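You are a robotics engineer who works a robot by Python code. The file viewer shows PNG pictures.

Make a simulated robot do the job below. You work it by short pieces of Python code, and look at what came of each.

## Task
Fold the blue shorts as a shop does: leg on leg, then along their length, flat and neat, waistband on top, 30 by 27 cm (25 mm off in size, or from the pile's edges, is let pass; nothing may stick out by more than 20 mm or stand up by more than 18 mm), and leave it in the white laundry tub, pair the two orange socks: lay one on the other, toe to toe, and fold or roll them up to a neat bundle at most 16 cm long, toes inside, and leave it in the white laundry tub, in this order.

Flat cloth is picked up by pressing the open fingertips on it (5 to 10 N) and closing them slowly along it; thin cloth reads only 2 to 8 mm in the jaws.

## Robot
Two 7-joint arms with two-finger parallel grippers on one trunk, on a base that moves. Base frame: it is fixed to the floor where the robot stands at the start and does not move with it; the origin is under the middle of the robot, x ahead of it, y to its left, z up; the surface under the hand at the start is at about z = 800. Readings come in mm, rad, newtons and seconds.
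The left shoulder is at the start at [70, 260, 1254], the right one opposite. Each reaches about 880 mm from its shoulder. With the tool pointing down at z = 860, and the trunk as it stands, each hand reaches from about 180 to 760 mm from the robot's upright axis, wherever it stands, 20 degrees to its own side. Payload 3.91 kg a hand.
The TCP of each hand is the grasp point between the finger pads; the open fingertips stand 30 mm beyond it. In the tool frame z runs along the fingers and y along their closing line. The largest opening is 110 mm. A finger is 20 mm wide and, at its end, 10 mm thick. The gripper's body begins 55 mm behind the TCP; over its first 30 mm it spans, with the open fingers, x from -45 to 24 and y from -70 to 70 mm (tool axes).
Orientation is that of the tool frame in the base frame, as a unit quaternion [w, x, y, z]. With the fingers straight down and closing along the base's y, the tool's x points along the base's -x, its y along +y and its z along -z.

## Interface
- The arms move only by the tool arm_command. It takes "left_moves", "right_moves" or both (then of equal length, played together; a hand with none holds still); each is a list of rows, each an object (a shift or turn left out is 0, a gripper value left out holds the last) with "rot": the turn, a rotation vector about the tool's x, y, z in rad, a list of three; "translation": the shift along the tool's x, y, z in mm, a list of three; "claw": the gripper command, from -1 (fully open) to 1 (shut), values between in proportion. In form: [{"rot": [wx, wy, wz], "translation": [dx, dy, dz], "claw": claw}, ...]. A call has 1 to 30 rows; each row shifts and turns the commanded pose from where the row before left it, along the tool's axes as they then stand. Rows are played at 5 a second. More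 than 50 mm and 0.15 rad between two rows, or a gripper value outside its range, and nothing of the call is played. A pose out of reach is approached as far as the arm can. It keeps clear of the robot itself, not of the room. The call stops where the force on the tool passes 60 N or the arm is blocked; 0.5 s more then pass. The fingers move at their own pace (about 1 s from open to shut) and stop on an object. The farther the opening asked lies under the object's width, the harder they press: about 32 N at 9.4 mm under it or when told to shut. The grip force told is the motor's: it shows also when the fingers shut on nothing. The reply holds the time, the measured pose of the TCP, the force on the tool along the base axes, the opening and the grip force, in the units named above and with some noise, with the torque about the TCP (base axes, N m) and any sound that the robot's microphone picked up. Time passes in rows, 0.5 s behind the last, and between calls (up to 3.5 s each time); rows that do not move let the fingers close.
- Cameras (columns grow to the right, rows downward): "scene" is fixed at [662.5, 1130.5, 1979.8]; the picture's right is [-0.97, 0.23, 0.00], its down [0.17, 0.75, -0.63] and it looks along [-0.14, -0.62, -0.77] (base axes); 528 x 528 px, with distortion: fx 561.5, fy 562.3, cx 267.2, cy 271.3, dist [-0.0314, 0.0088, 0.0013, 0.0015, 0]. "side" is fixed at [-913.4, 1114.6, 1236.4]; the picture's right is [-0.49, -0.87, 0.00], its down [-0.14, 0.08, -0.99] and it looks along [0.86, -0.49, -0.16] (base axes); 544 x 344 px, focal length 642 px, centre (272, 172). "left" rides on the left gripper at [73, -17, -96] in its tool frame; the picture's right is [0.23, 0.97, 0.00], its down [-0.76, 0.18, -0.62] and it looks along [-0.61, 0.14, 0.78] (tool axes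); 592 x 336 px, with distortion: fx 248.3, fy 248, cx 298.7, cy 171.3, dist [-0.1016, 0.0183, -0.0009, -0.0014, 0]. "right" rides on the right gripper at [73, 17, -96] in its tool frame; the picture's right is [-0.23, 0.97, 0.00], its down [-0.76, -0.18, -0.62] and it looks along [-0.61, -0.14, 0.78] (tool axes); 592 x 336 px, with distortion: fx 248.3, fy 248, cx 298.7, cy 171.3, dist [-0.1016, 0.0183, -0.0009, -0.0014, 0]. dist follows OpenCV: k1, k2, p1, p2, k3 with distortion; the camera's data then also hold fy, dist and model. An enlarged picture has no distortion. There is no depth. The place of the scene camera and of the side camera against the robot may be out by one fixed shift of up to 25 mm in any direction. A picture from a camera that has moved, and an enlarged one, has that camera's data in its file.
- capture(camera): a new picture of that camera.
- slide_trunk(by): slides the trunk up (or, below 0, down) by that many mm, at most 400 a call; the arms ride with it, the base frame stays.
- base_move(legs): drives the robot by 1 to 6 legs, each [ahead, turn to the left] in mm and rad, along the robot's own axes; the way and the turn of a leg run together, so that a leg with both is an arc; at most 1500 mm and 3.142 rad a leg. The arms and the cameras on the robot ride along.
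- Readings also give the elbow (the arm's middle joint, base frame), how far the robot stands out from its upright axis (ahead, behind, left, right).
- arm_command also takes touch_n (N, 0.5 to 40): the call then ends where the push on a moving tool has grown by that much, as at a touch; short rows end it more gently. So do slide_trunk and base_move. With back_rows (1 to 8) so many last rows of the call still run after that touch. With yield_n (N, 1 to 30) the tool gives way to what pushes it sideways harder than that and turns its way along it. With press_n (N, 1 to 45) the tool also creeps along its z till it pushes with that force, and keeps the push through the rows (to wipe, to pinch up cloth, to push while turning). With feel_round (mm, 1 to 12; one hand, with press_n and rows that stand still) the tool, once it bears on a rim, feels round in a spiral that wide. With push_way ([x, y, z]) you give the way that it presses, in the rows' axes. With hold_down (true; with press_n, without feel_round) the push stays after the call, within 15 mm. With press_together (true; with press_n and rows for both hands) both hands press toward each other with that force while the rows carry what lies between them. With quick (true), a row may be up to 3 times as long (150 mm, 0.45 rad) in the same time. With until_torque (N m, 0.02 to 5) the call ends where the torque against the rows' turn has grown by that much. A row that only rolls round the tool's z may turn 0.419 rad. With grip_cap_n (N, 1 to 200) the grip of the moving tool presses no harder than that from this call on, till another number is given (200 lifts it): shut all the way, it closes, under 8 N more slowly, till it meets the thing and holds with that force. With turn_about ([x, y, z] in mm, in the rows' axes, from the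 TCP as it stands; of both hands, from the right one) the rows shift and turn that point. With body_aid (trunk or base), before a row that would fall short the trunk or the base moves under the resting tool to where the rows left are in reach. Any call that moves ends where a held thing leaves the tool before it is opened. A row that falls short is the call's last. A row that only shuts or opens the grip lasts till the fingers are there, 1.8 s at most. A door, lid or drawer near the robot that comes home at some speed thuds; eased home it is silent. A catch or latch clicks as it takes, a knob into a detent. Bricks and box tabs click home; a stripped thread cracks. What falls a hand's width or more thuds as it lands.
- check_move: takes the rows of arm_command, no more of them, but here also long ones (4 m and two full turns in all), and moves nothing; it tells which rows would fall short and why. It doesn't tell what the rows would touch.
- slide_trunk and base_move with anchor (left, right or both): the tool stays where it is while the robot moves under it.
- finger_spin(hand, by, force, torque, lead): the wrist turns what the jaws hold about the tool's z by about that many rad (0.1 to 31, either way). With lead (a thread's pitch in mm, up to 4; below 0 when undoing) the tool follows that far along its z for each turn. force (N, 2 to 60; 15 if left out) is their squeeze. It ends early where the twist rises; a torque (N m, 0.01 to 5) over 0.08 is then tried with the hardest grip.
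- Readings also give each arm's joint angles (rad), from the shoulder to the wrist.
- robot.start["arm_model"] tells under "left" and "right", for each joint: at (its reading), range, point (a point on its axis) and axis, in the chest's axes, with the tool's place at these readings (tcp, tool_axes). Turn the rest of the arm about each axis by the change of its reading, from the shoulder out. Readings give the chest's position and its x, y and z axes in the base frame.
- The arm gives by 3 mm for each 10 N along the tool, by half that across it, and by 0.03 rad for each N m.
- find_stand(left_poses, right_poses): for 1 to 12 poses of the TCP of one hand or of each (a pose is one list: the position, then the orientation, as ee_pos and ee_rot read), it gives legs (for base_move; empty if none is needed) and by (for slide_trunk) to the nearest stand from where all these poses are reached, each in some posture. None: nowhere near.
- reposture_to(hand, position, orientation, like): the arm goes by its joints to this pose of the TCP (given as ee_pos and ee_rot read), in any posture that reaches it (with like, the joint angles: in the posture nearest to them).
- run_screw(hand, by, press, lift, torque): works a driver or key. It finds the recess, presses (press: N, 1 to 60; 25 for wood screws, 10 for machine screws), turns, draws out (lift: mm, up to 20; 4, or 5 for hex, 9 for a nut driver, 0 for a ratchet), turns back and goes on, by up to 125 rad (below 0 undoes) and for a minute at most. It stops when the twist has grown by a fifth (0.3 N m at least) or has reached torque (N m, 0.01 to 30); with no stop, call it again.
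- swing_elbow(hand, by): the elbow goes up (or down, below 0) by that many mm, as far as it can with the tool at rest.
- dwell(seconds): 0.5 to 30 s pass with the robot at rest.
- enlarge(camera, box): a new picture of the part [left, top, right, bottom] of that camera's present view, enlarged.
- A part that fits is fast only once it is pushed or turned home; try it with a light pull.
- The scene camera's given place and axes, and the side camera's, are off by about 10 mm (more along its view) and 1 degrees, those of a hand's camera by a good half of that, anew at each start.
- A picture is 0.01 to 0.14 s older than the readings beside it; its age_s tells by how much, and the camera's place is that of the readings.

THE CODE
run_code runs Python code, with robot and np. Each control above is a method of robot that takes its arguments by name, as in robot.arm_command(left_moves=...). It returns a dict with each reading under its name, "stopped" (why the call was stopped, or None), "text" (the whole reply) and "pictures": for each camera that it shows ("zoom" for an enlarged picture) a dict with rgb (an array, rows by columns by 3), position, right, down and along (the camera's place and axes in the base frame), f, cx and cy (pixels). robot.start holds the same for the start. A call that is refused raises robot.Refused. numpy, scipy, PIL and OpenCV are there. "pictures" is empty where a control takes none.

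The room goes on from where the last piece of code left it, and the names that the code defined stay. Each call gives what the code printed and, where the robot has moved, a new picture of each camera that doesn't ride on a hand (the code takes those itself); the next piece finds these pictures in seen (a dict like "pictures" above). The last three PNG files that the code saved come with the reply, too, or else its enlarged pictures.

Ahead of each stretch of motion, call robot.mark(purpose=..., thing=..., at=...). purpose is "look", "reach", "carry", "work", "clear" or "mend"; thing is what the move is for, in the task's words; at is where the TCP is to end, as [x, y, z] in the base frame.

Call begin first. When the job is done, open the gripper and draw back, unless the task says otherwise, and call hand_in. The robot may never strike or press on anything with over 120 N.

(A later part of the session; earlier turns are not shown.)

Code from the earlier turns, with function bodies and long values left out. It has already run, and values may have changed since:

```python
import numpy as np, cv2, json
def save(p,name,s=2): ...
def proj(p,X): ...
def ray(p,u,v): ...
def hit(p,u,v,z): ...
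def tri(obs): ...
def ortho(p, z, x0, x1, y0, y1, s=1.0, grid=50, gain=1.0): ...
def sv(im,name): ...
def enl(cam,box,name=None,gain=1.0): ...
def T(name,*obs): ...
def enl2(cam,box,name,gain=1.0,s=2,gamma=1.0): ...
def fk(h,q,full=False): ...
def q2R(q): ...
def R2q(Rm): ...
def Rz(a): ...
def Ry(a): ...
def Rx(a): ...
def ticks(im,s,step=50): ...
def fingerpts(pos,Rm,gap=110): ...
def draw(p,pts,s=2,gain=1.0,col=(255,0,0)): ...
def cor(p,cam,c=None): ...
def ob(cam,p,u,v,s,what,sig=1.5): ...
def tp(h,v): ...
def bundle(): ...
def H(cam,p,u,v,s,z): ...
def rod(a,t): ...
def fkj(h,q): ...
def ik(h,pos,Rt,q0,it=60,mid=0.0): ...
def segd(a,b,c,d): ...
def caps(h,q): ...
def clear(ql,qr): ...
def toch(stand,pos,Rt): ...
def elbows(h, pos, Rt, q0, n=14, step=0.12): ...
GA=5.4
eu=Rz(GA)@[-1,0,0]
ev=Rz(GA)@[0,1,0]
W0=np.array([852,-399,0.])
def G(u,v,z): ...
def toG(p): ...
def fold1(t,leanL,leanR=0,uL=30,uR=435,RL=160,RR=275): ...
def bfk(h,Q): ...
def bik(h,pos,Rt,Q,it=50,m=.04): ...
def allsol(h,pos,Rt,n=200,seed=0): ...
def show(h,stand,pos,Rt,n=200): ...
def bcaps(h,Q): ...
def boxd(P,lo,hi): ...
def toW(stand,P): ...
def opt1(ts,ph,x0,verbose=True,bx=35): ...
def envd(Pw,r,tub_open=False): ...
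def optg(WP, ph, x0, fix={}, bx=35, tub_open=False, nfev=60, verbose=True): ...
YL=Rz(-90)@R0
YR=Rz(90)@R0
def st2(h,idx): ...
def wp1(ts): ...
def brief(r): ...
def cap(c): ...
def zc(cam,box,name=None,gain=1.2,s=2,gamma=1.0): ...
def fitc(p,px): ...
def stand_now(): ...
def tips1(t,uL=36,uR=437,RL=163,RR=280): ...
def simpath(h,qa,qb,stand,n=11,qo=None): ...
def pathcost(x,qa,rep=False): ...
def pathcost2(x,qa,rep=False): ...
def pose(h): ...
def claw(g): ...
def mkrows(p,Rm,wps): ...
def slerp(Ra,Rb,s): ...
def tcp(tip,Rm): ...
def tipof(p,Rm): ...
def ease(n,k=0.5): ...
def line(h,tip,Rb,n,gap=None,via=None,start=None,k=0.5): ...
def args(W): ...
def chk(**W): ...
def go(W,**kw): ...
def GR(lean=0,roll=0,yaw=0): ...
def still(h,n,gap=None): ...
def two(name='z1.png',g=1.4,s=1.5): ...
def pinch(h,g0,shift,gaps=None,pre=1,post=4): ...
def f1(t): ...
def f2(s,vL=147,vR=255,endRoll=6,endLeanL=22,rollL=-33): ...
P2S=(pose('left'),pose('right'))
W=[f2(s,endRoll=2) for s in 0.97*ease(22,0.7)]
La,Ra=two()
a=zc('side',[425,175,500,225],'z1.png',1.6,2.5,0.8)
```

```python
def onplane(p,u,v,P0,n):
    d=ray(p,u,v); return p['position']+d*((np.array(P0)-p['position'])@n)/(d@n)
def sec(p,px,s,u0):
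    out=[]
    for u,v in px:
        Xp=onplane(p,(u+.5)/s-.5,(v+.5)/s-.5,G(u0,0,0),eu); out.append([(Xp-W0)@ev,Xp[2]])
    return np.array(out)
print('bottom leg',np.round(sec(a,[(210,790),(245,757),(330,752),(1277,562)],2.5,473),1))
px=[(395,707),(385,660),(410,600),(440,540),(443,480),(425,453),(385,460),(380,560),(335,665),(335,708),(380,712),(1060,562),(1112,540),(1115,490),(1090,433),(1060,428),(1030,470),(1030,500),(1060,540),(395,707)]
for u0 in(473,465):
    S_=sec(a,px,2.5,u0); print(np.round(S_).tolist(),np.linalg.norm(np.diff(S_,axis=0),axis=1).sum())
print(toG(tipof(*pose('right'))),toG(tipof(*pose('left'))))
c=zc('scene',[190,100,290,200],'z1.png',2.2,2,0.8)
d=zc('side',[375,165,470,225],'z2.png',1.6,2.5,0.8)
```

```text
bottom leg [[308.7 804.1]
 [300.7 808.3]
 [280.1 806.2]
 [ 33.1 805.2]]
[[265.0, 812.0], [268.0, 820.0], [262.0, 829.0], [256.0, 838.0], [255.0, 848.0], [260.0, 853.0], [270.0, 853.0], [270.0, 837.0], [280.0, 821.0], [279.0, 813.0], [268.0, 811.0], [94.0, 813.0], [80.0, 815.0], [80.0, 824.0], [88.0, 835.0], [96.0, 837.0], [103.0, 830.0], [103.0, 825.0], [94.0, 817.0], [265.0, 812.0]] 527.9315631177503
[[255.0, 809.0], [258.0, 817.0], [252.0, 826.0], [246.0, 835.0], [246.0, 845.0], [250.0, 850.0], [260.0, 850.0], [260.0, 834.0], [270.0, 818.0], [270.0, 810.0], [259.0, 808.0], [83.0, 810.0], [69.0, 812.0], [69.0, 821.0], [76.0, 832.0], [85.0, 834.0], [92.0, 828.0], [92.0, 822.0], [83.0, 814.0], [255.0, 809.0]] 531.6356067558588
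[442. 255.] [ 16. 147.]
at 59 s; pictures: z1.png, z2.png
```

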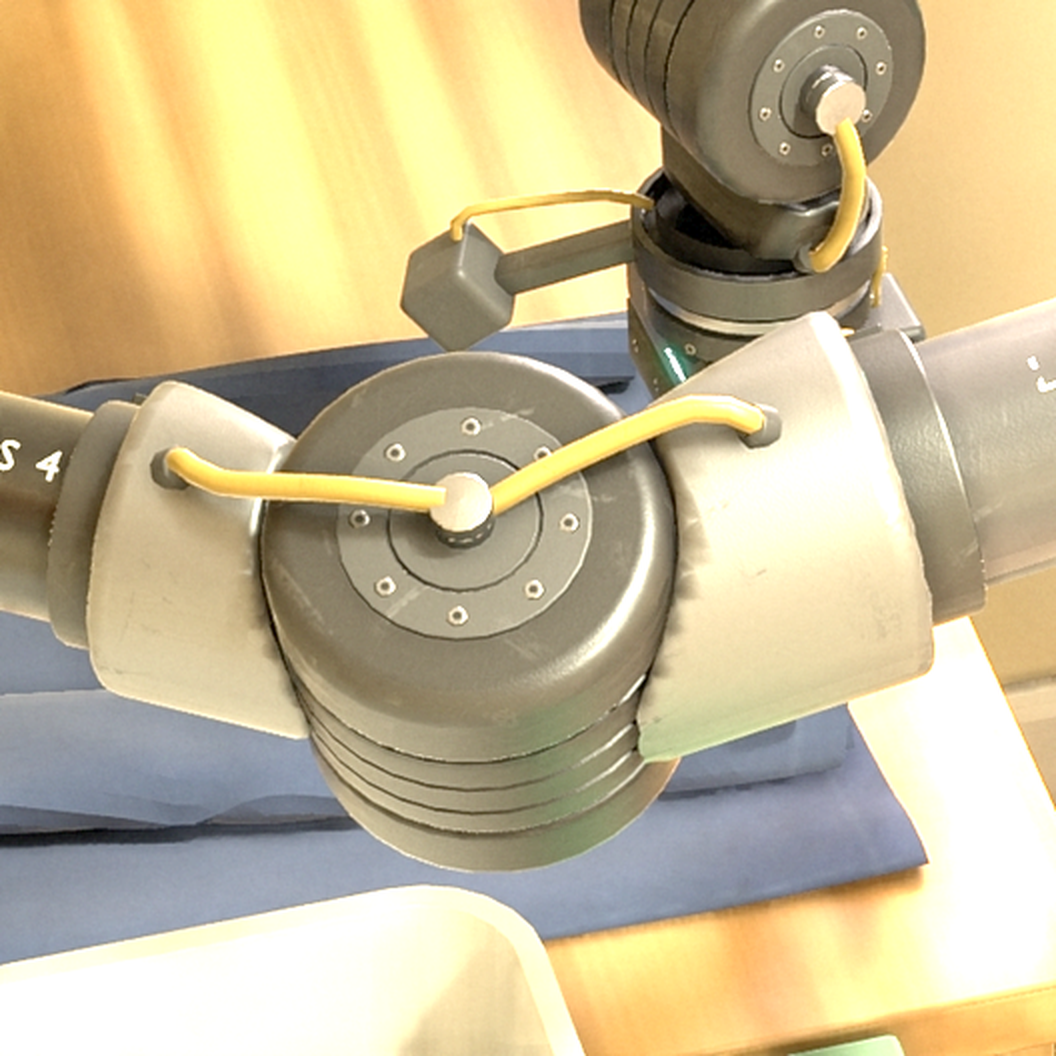

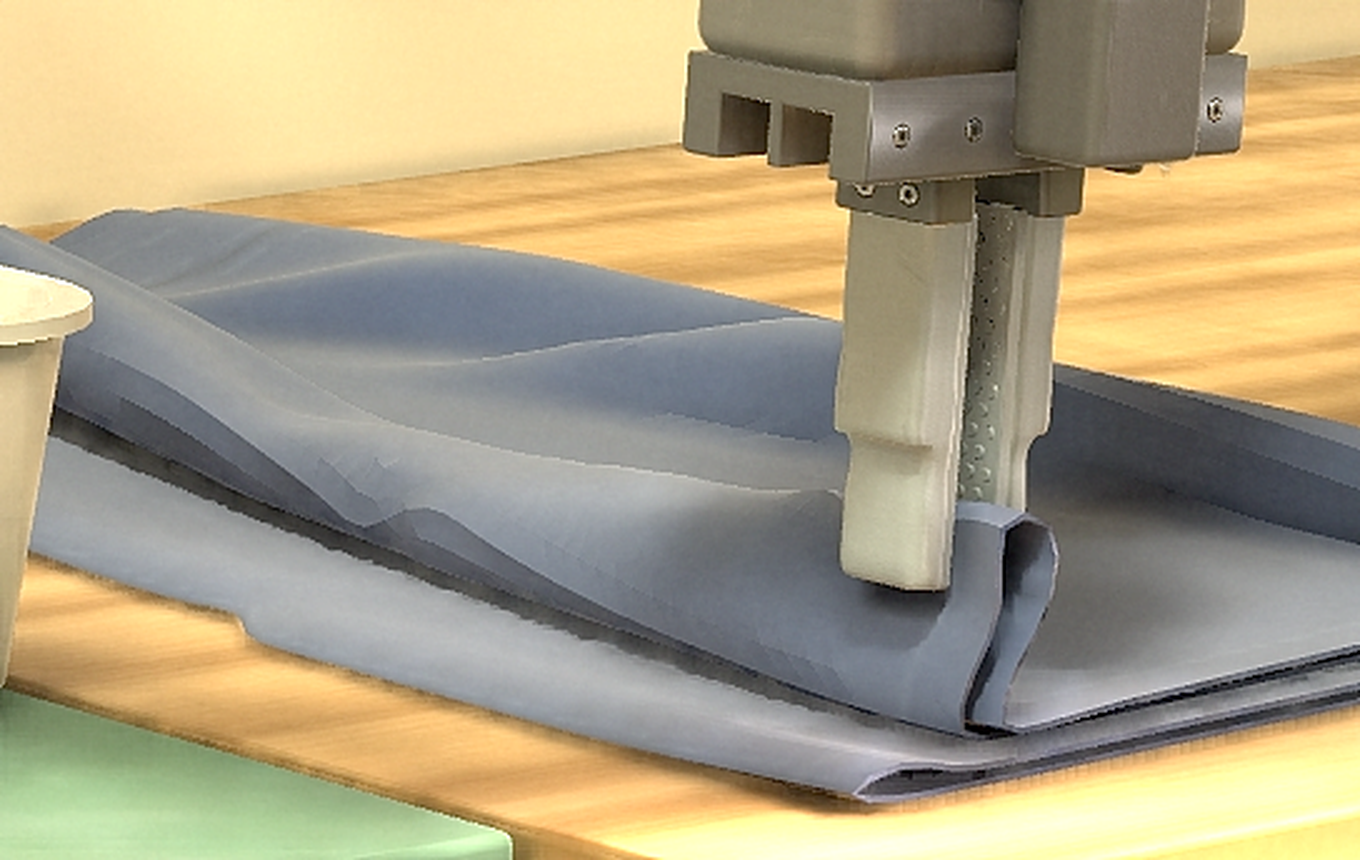

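```python
e=zc('left',[180,60,420,200],'z1.png',2.2,2.5,0.8)
print(sec(d,[(115,210),(185,208),(55,245)],2.5,0), sec(d,[(115,210),(185,208),(55,245)],2.5,10))
f=zc('side',[345,160,425,210],'z2.png',1.8,2.5,0.8)
print(e['position'])
```

```text
[[ 36.33619875 820.97682368]
 [ 11.78125003 818.92152774]
 [ 56.82250776 814.28608454]] [[ 46.41722774 823.50234098]
 [ 22.0144891  821.45978531]
 [ 66.77654717 816.85307609]]
[ 830.28954513 -156.05694398  949.77427929]
at 59 s; pictures: z1.png, z2.png
```

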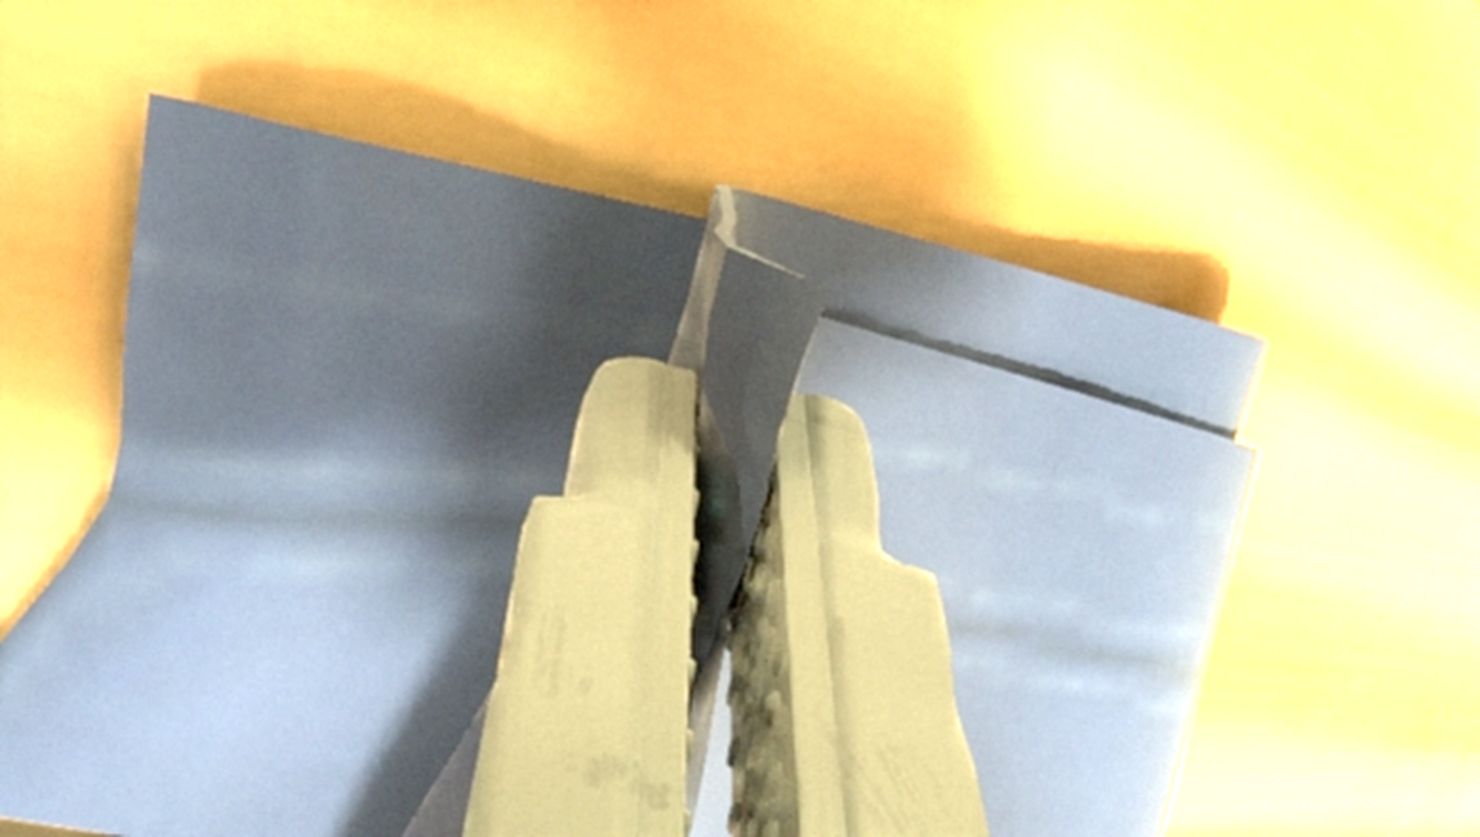

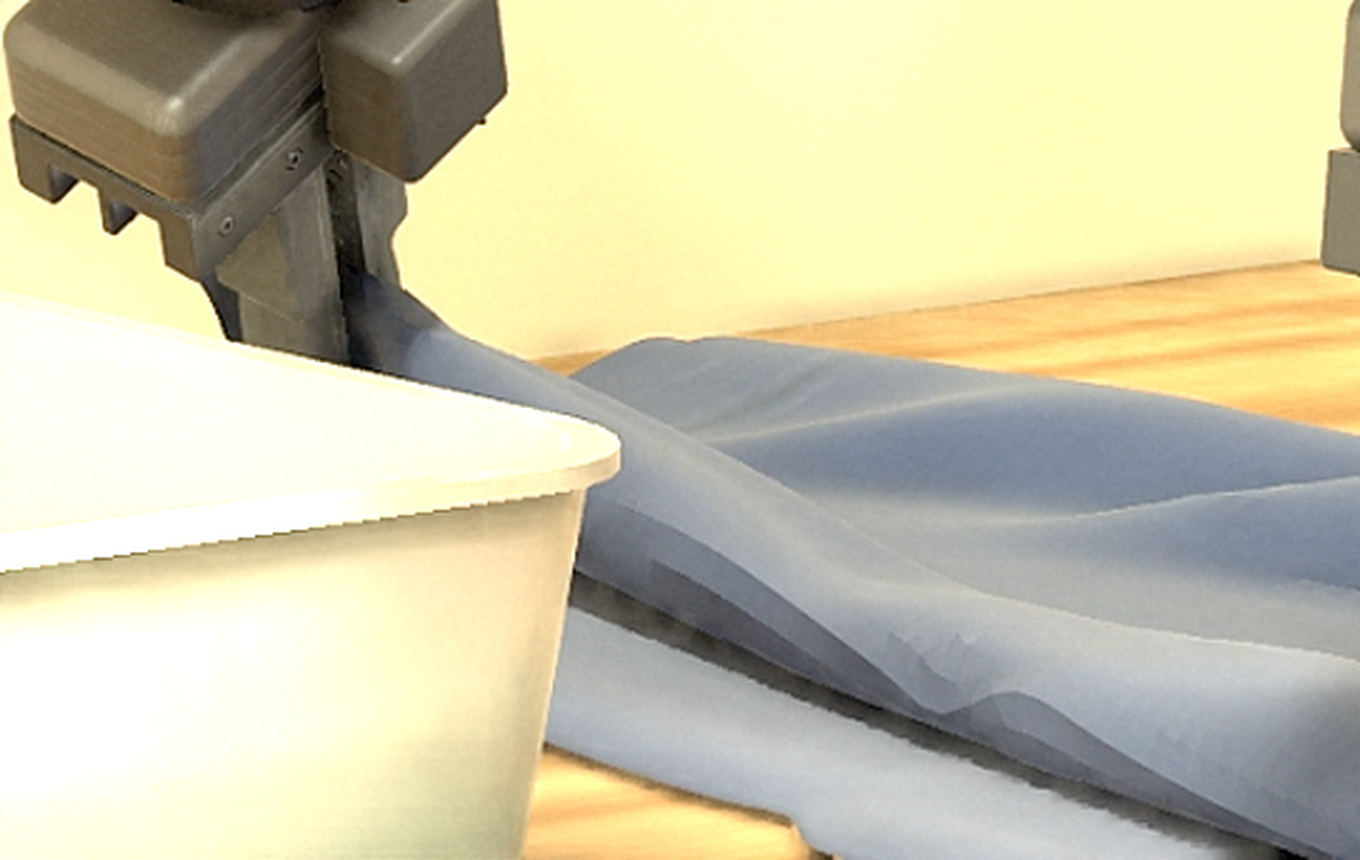

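```python
RLe=GR(22,-33); RRe=GR(0,9)
WL=line('left',G(13,165,823),RLe,7,gap=0); WR=line('right',G(445,292,818),RRe,7,gap=0)
yL=RLe[:,1]
# open, lower finger stays; then off outward and up
pL=WL[-1][0]; pR=WR[-1][0]
WL+=[(pL+yL*4,RLe,15),(pL+yL*9,RLe,26),(pL+yL*12+ev*4,RLe,32),(pL+yL*12+ev*14+[0,0,3],RLe,32),(pL+yL*12+ev*26+[0,0,10],RLe,32),(pL+yL*12+ev*34+[-4,0,24],RLe,32),(pL+yL*12+ev*36+[-12,0,45],RLe,32),(pL+yL*12+ev*34+[-20,0,62],RLe,32)]
WR+=[(pR+ev*3,RRe,18),(pR+ev*7,RRe,28),(pR+ev*11+[0,0,2],RRe,36),(pR+ev*14+[0,0,8],RRe,40),(pR+ev*15+[0,0,18],RRe,40),(pR+ev*12+[0,0,34],RRe,40),(pR+ev*4+[0,0,50],RRe,40),(pR-ev*8+[0,0,60],RRe,40)]
chk(left=WL,right=WR)
```

```text
left_moves 15 max step 22.6 0.001
right_moves 15 max step 17.9 0.021
right hand would fall short: row 11 (row 11: joint 2 at its end (1 is at the shoulder); short by 7.0 mm and 0.0 rad; another posture of the arm reaches the last pose; with body_aid the robot looks for a place from which the rows are in reach)
at 59 s; pictures: scene, side
```

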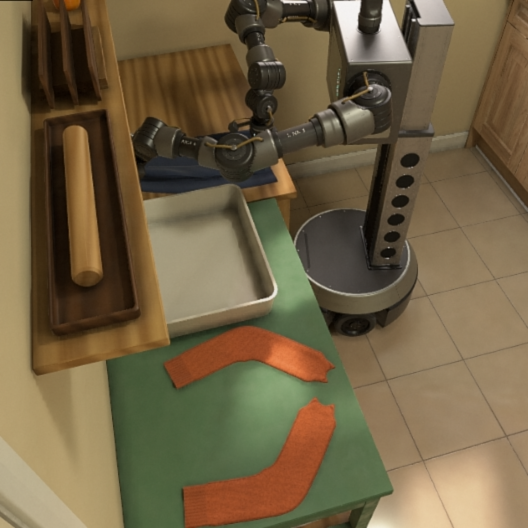

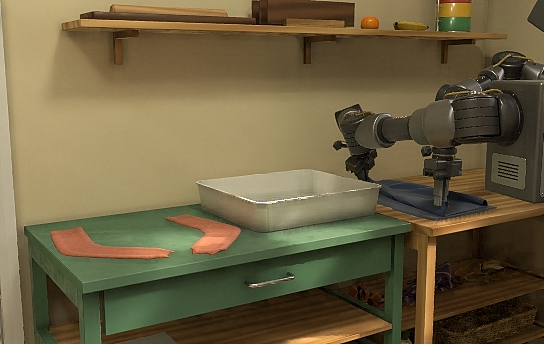

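```python
robot.mark(purpose='work',thing='blue shorts, lay edge on edge',at=[float(v) for v in pR])
r=go({'left':WL[:7],'right':WR[:7]})
La,Ra=two()
a=zc('side',[370,165,500,235],'z2.png',1.6,2.5,0.8)
sv(np.hstack([ortho(La,812,660,920,-460,-140,2.4,25,2.2),ortho(Ra,810,300,560,-440,-120,2.4,25,1.8)]),'z3.png')
```

```text
t 60.4 stopped: None
left tip [ 823.6 -236.1  823. ] z [ 0.42 -0.47 -0.78] y [ 0.08 -0.84  0.54] F [-0.5, -0.6, 0.1] gap 6.6 7.4 q [ 1.35  0.37 -1.15  0.86 -1.01 -0.17 -0.91] elb [497.0, 21.0, 1036.0]
right tip [ 381.2 -150.   818.2] z [-0.01  0.16 -0.99] y [ 0.09 -0.98 -0.16] F [0.6, -0.8, 0.0] gap 10.1 24.2 q [ 1.82 -0.4  -1.8   1.62 -1.07  0.18  0.22] elb [386.0, -424.0, 1180.0]
base [10.6, -262.8, -0.18] chest [10.6, -267.5, 1103.3]
["left joints allow a turn about the tool's z of: [2.967, -4.712]", "right joints allow a turn about the tool's z of: [2.793, -3.142]", 'stops so far: 3']
at 61 s; pictures: scene, side, z1.png, z2.png, z3.png
```

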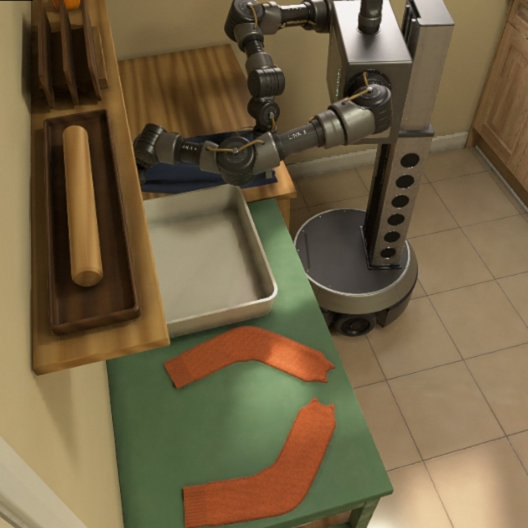

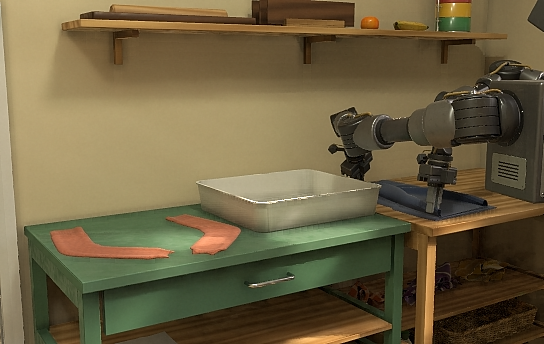

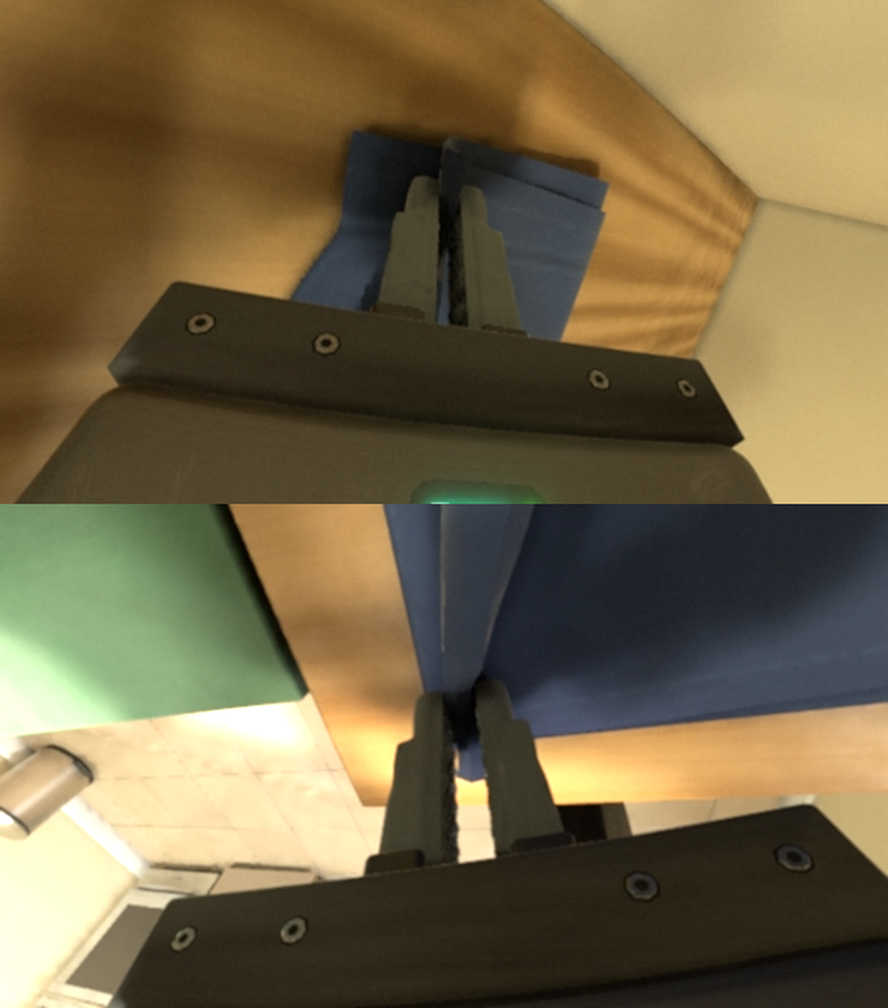

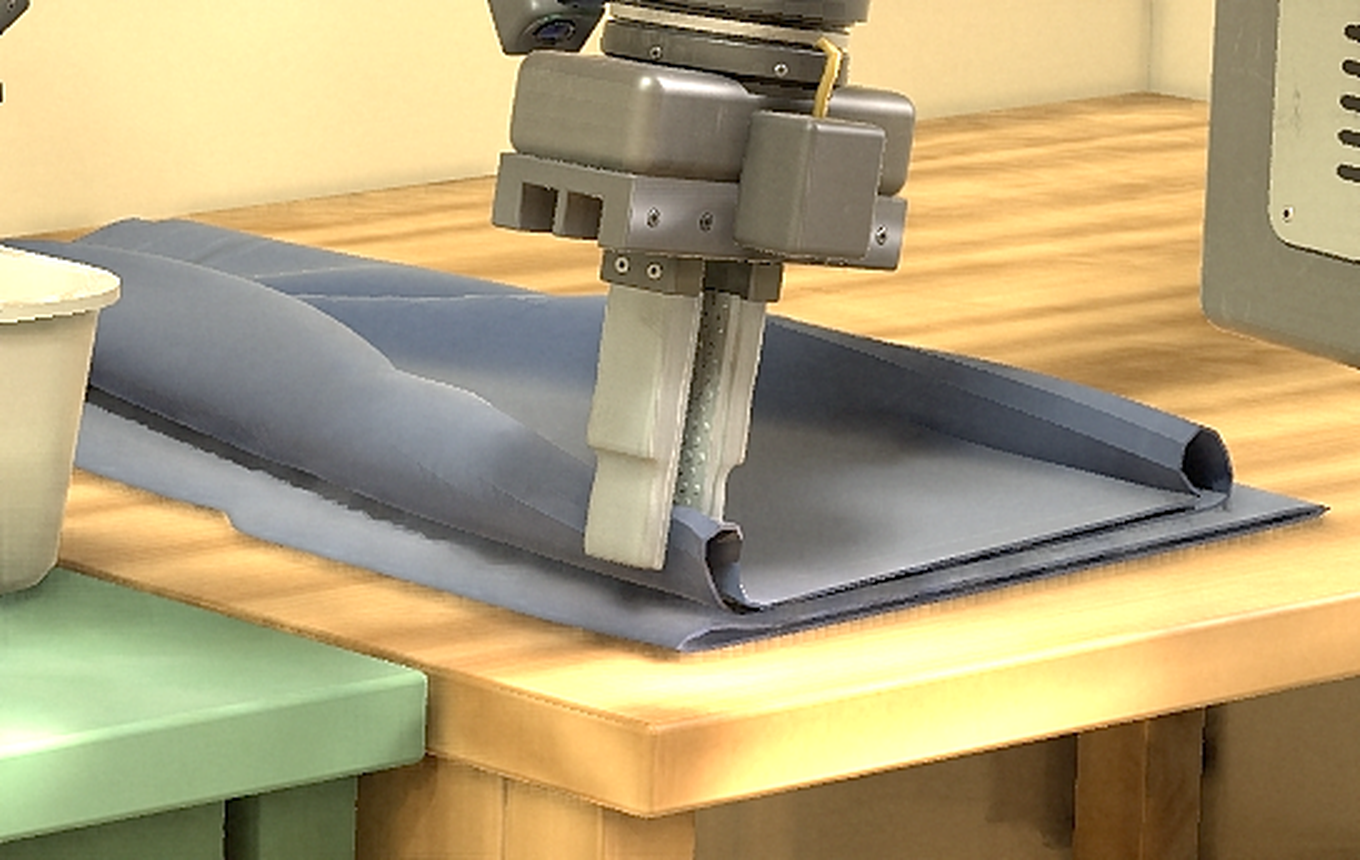

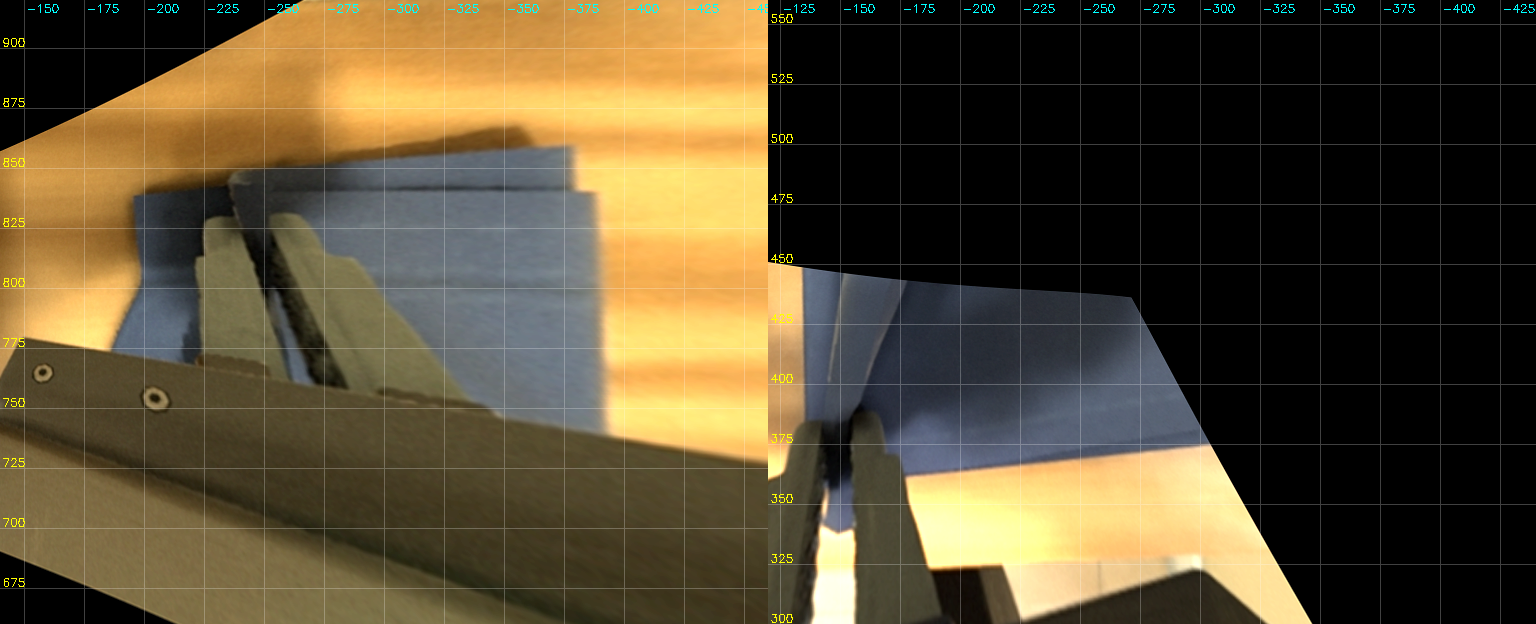

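```python
WR2=[(pR+ev*2,RRe,18),(pR+ev*5,RRe,30),(pR+ev*7+[0,0,2],RRe,44),(pR+ev*8+[0,0,8],RRe,56),(pR+ev*8+[0,0,18],RRe,56),(pR+ev*6+[0,0,34],RRe,56),(pR+ev*0+[0,0,50],RRe,56),(pR-ev*12+[0,0,62],RRe,56)]
robot.mark(purpose='clear',thing='blue shorts',at=[float(v) for v in WR2[-1][0]])
r=go({'left':WL[7:],'right':WR2})
La,Ra=two()
a=zc('side',[370,165,500,235],'z2.png',1.6,2.5,0.8)
sv(np.hstack([ortho(La,812,600,920,-460,-140,2.4,25,2.2),ortho(Ra,810,260,580,-440,-120,2.4,25,1.8)]),'z3.png')
```

```text
t 62.8 stopped: None
left tip [ 801.3 -211.9  891.3] z [ 0.42 -0.47 -0.78] y [ 0.08 -0.83  0.55] F [-0.2, -0.2, 0.2] gap 32.0 0.0 q [ 1.42  0.48 -1.09  1.08 -1.17 -0.22 -0.76] elb [494.0, 61.0, 1063.0]
right tip [ 382.  -161.8  881.2] z [-0.02  0.16 -0.99] y [ 0.09 -0.98 -0.16] F [0.2, 0.6, 0.0] gap 55.8 0.2 q [ 1.88 -0.33 -1.64  1.66 -1.2   0.25  0.21] elb [385.0, -445.0, 1208.0]
base [10.6, -262.8, -0.18] chest [10.5, -267.4, 1102.8]
["left joints allow a turn about the tool's z of: [2.967, -4.014]", "right joints allow a turn about the tool's z of: [2.793, -2.094]", 'stops so far: 3']
at 63 s; pictures: scene, side, z1.png, z2.png, z3.png
```

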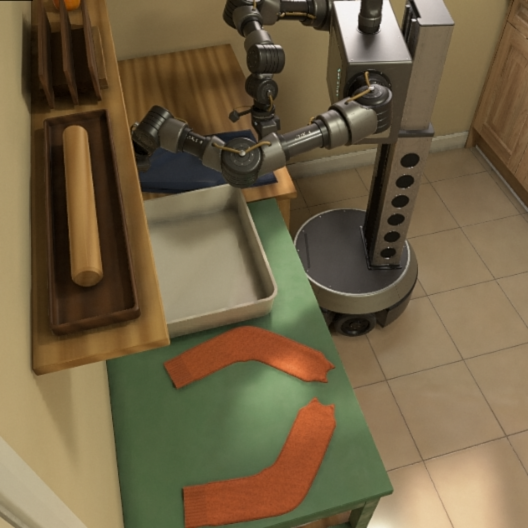

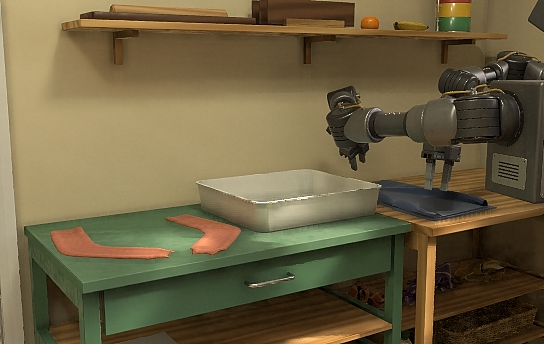

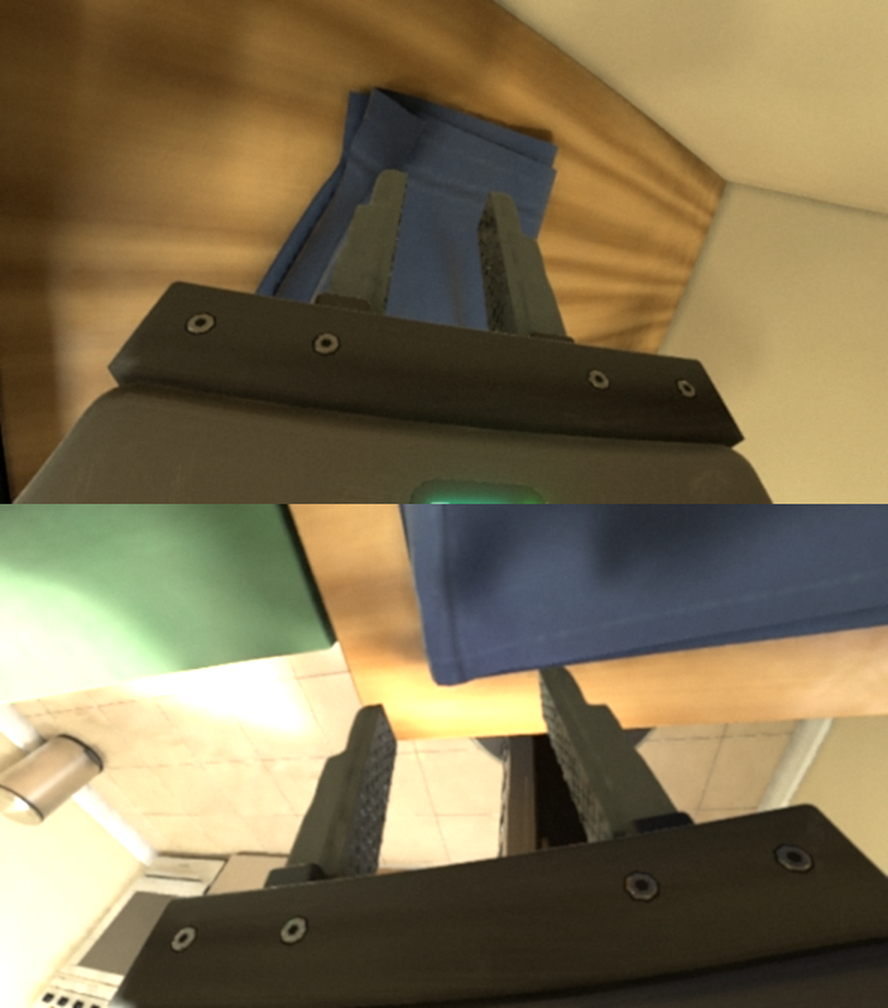

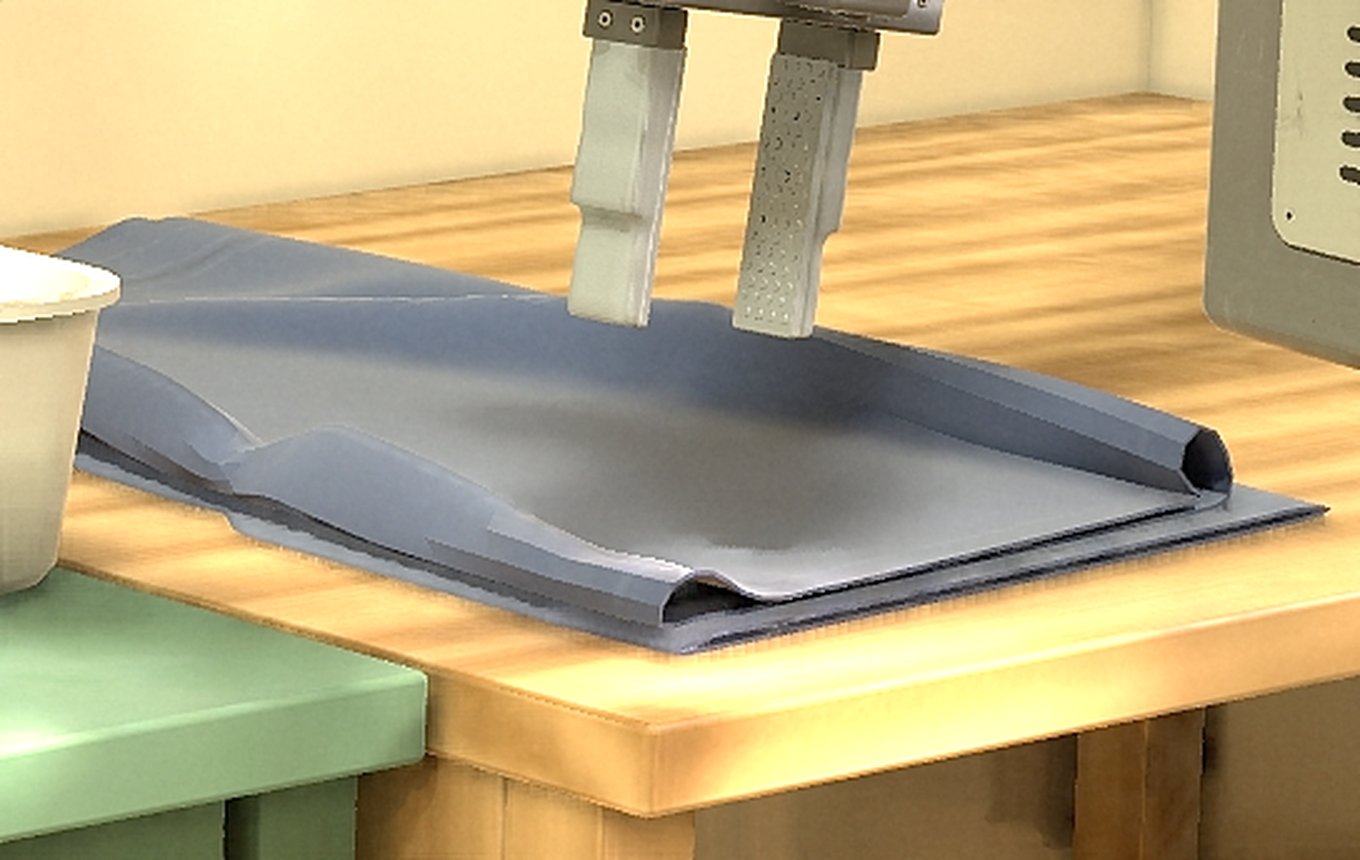

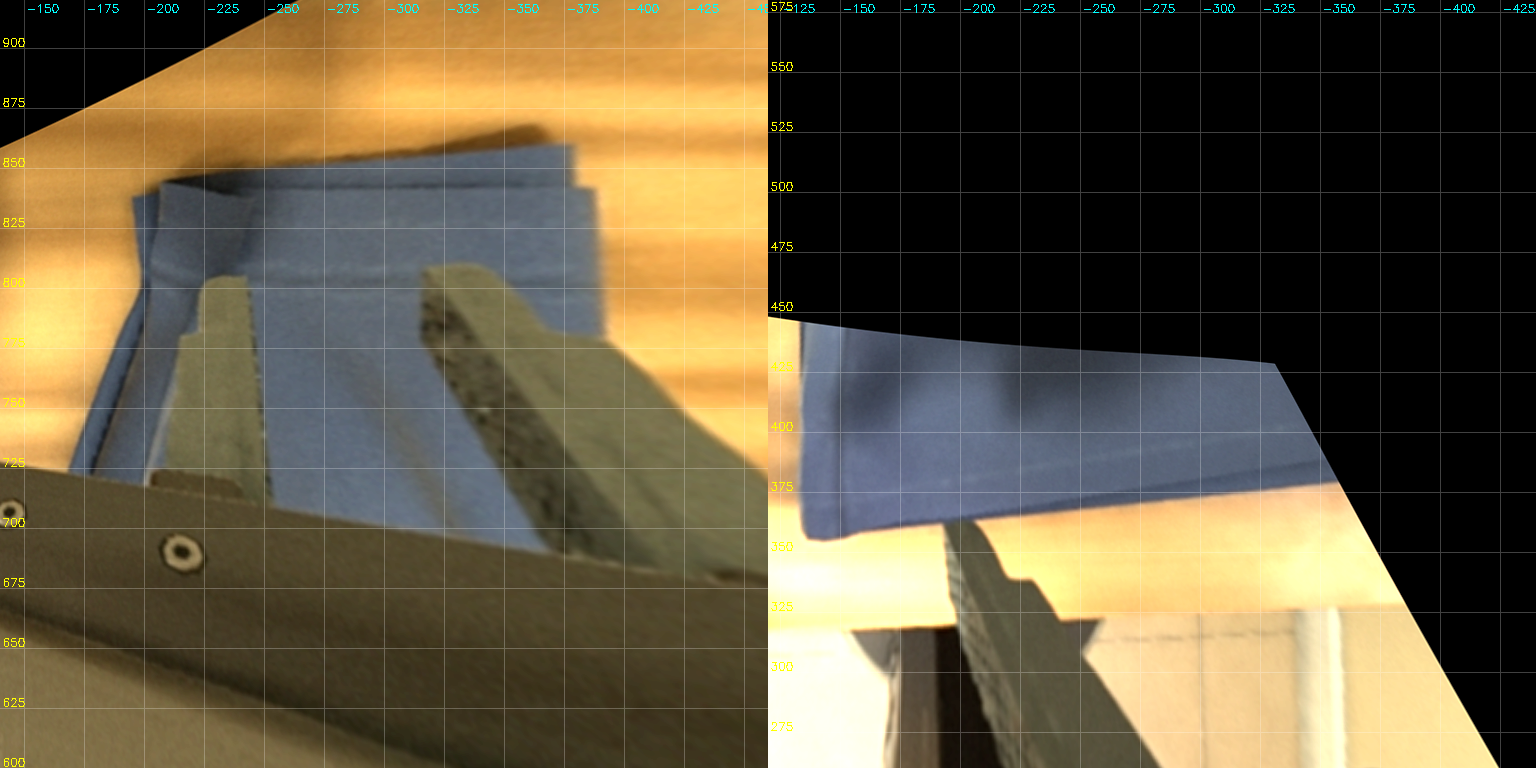

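```python
def GL(tilt=0,roll=0,yaw=0): return Rz(GA+yaw)@Rx(roll)@Ry(-tilt)@YL
def GRr(tilt=0,roll=0,yaw=0): return Rz(GA+yaw)@Rx(roll)@Ry(-tilt)@YR
WL=line('left',G(255,235,960),GL(0,-8),18,gap=70); WR=line('right',G(405,125,900),GRr(0,0),18,gap=80)
chk(left=WL,right=WR)
```

```text
left_moves 18 max step 15.6 0.109
right_moves 18 max step 10.8 0.109
every row is in reach
at 63 s; pictures: scene, side
```

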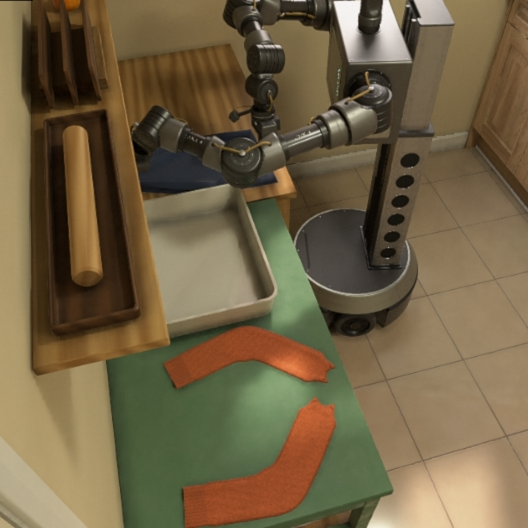

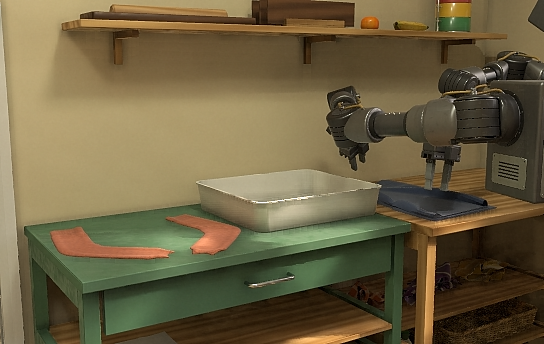

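```python
robot.mark(purpose='reach',thing='blue shorts, curled inner edge',at=[float(v) for v in WR[-1][0]])
r=go({'left':WL,'right':WR})
La,Ra=two()
a=zc('side',[370,165,500,235],'z2.png',1.6,2.5,0.8)
sv(np.hstack([ortho(La,814,320,900,-480,-100,1.8,25,1.9),ortho(Ra,814,320,900,-480,-100,1.8,25,1.8)]),'z3.png')
```

```text
t 66.9 stopped: None
left tip [ 575.7 -189.   959.9] z [ 0.02 -0.14 -0.99] y [1.   0.09 0.  ] F [0.0, 0.3, -0.1] gap 70.2 0.1 q [ 2.05  0.49 -1.83  1.73 -1.33  0.41  1.54] elb [461.0, 68.0, 1255.0]
right tip [ 436.8 -312.   900.1] z [ 0. -0. -1.] y [-1.   -0.09 -0.  ] F [-0.1, -0.1, 0.1] gap 80.0 0.1 q [ 2.   -0.08 -1.79  1.79 -1.23  0.36  1.61] elb [380.0, -539.0, 1254.0]
base [10.6, -262.8, -0.18] chest [10.4, -267.7, 1102.8]
["left joints allow a turn about the tool's z of: [4.712, -1.396]", "right joints allow a turn about the tool's z of: [1.396, -4.712]", 'stops so far: 3']
at 67 s; pictures: scene, side, z1.png, z2.png, z3.png
```

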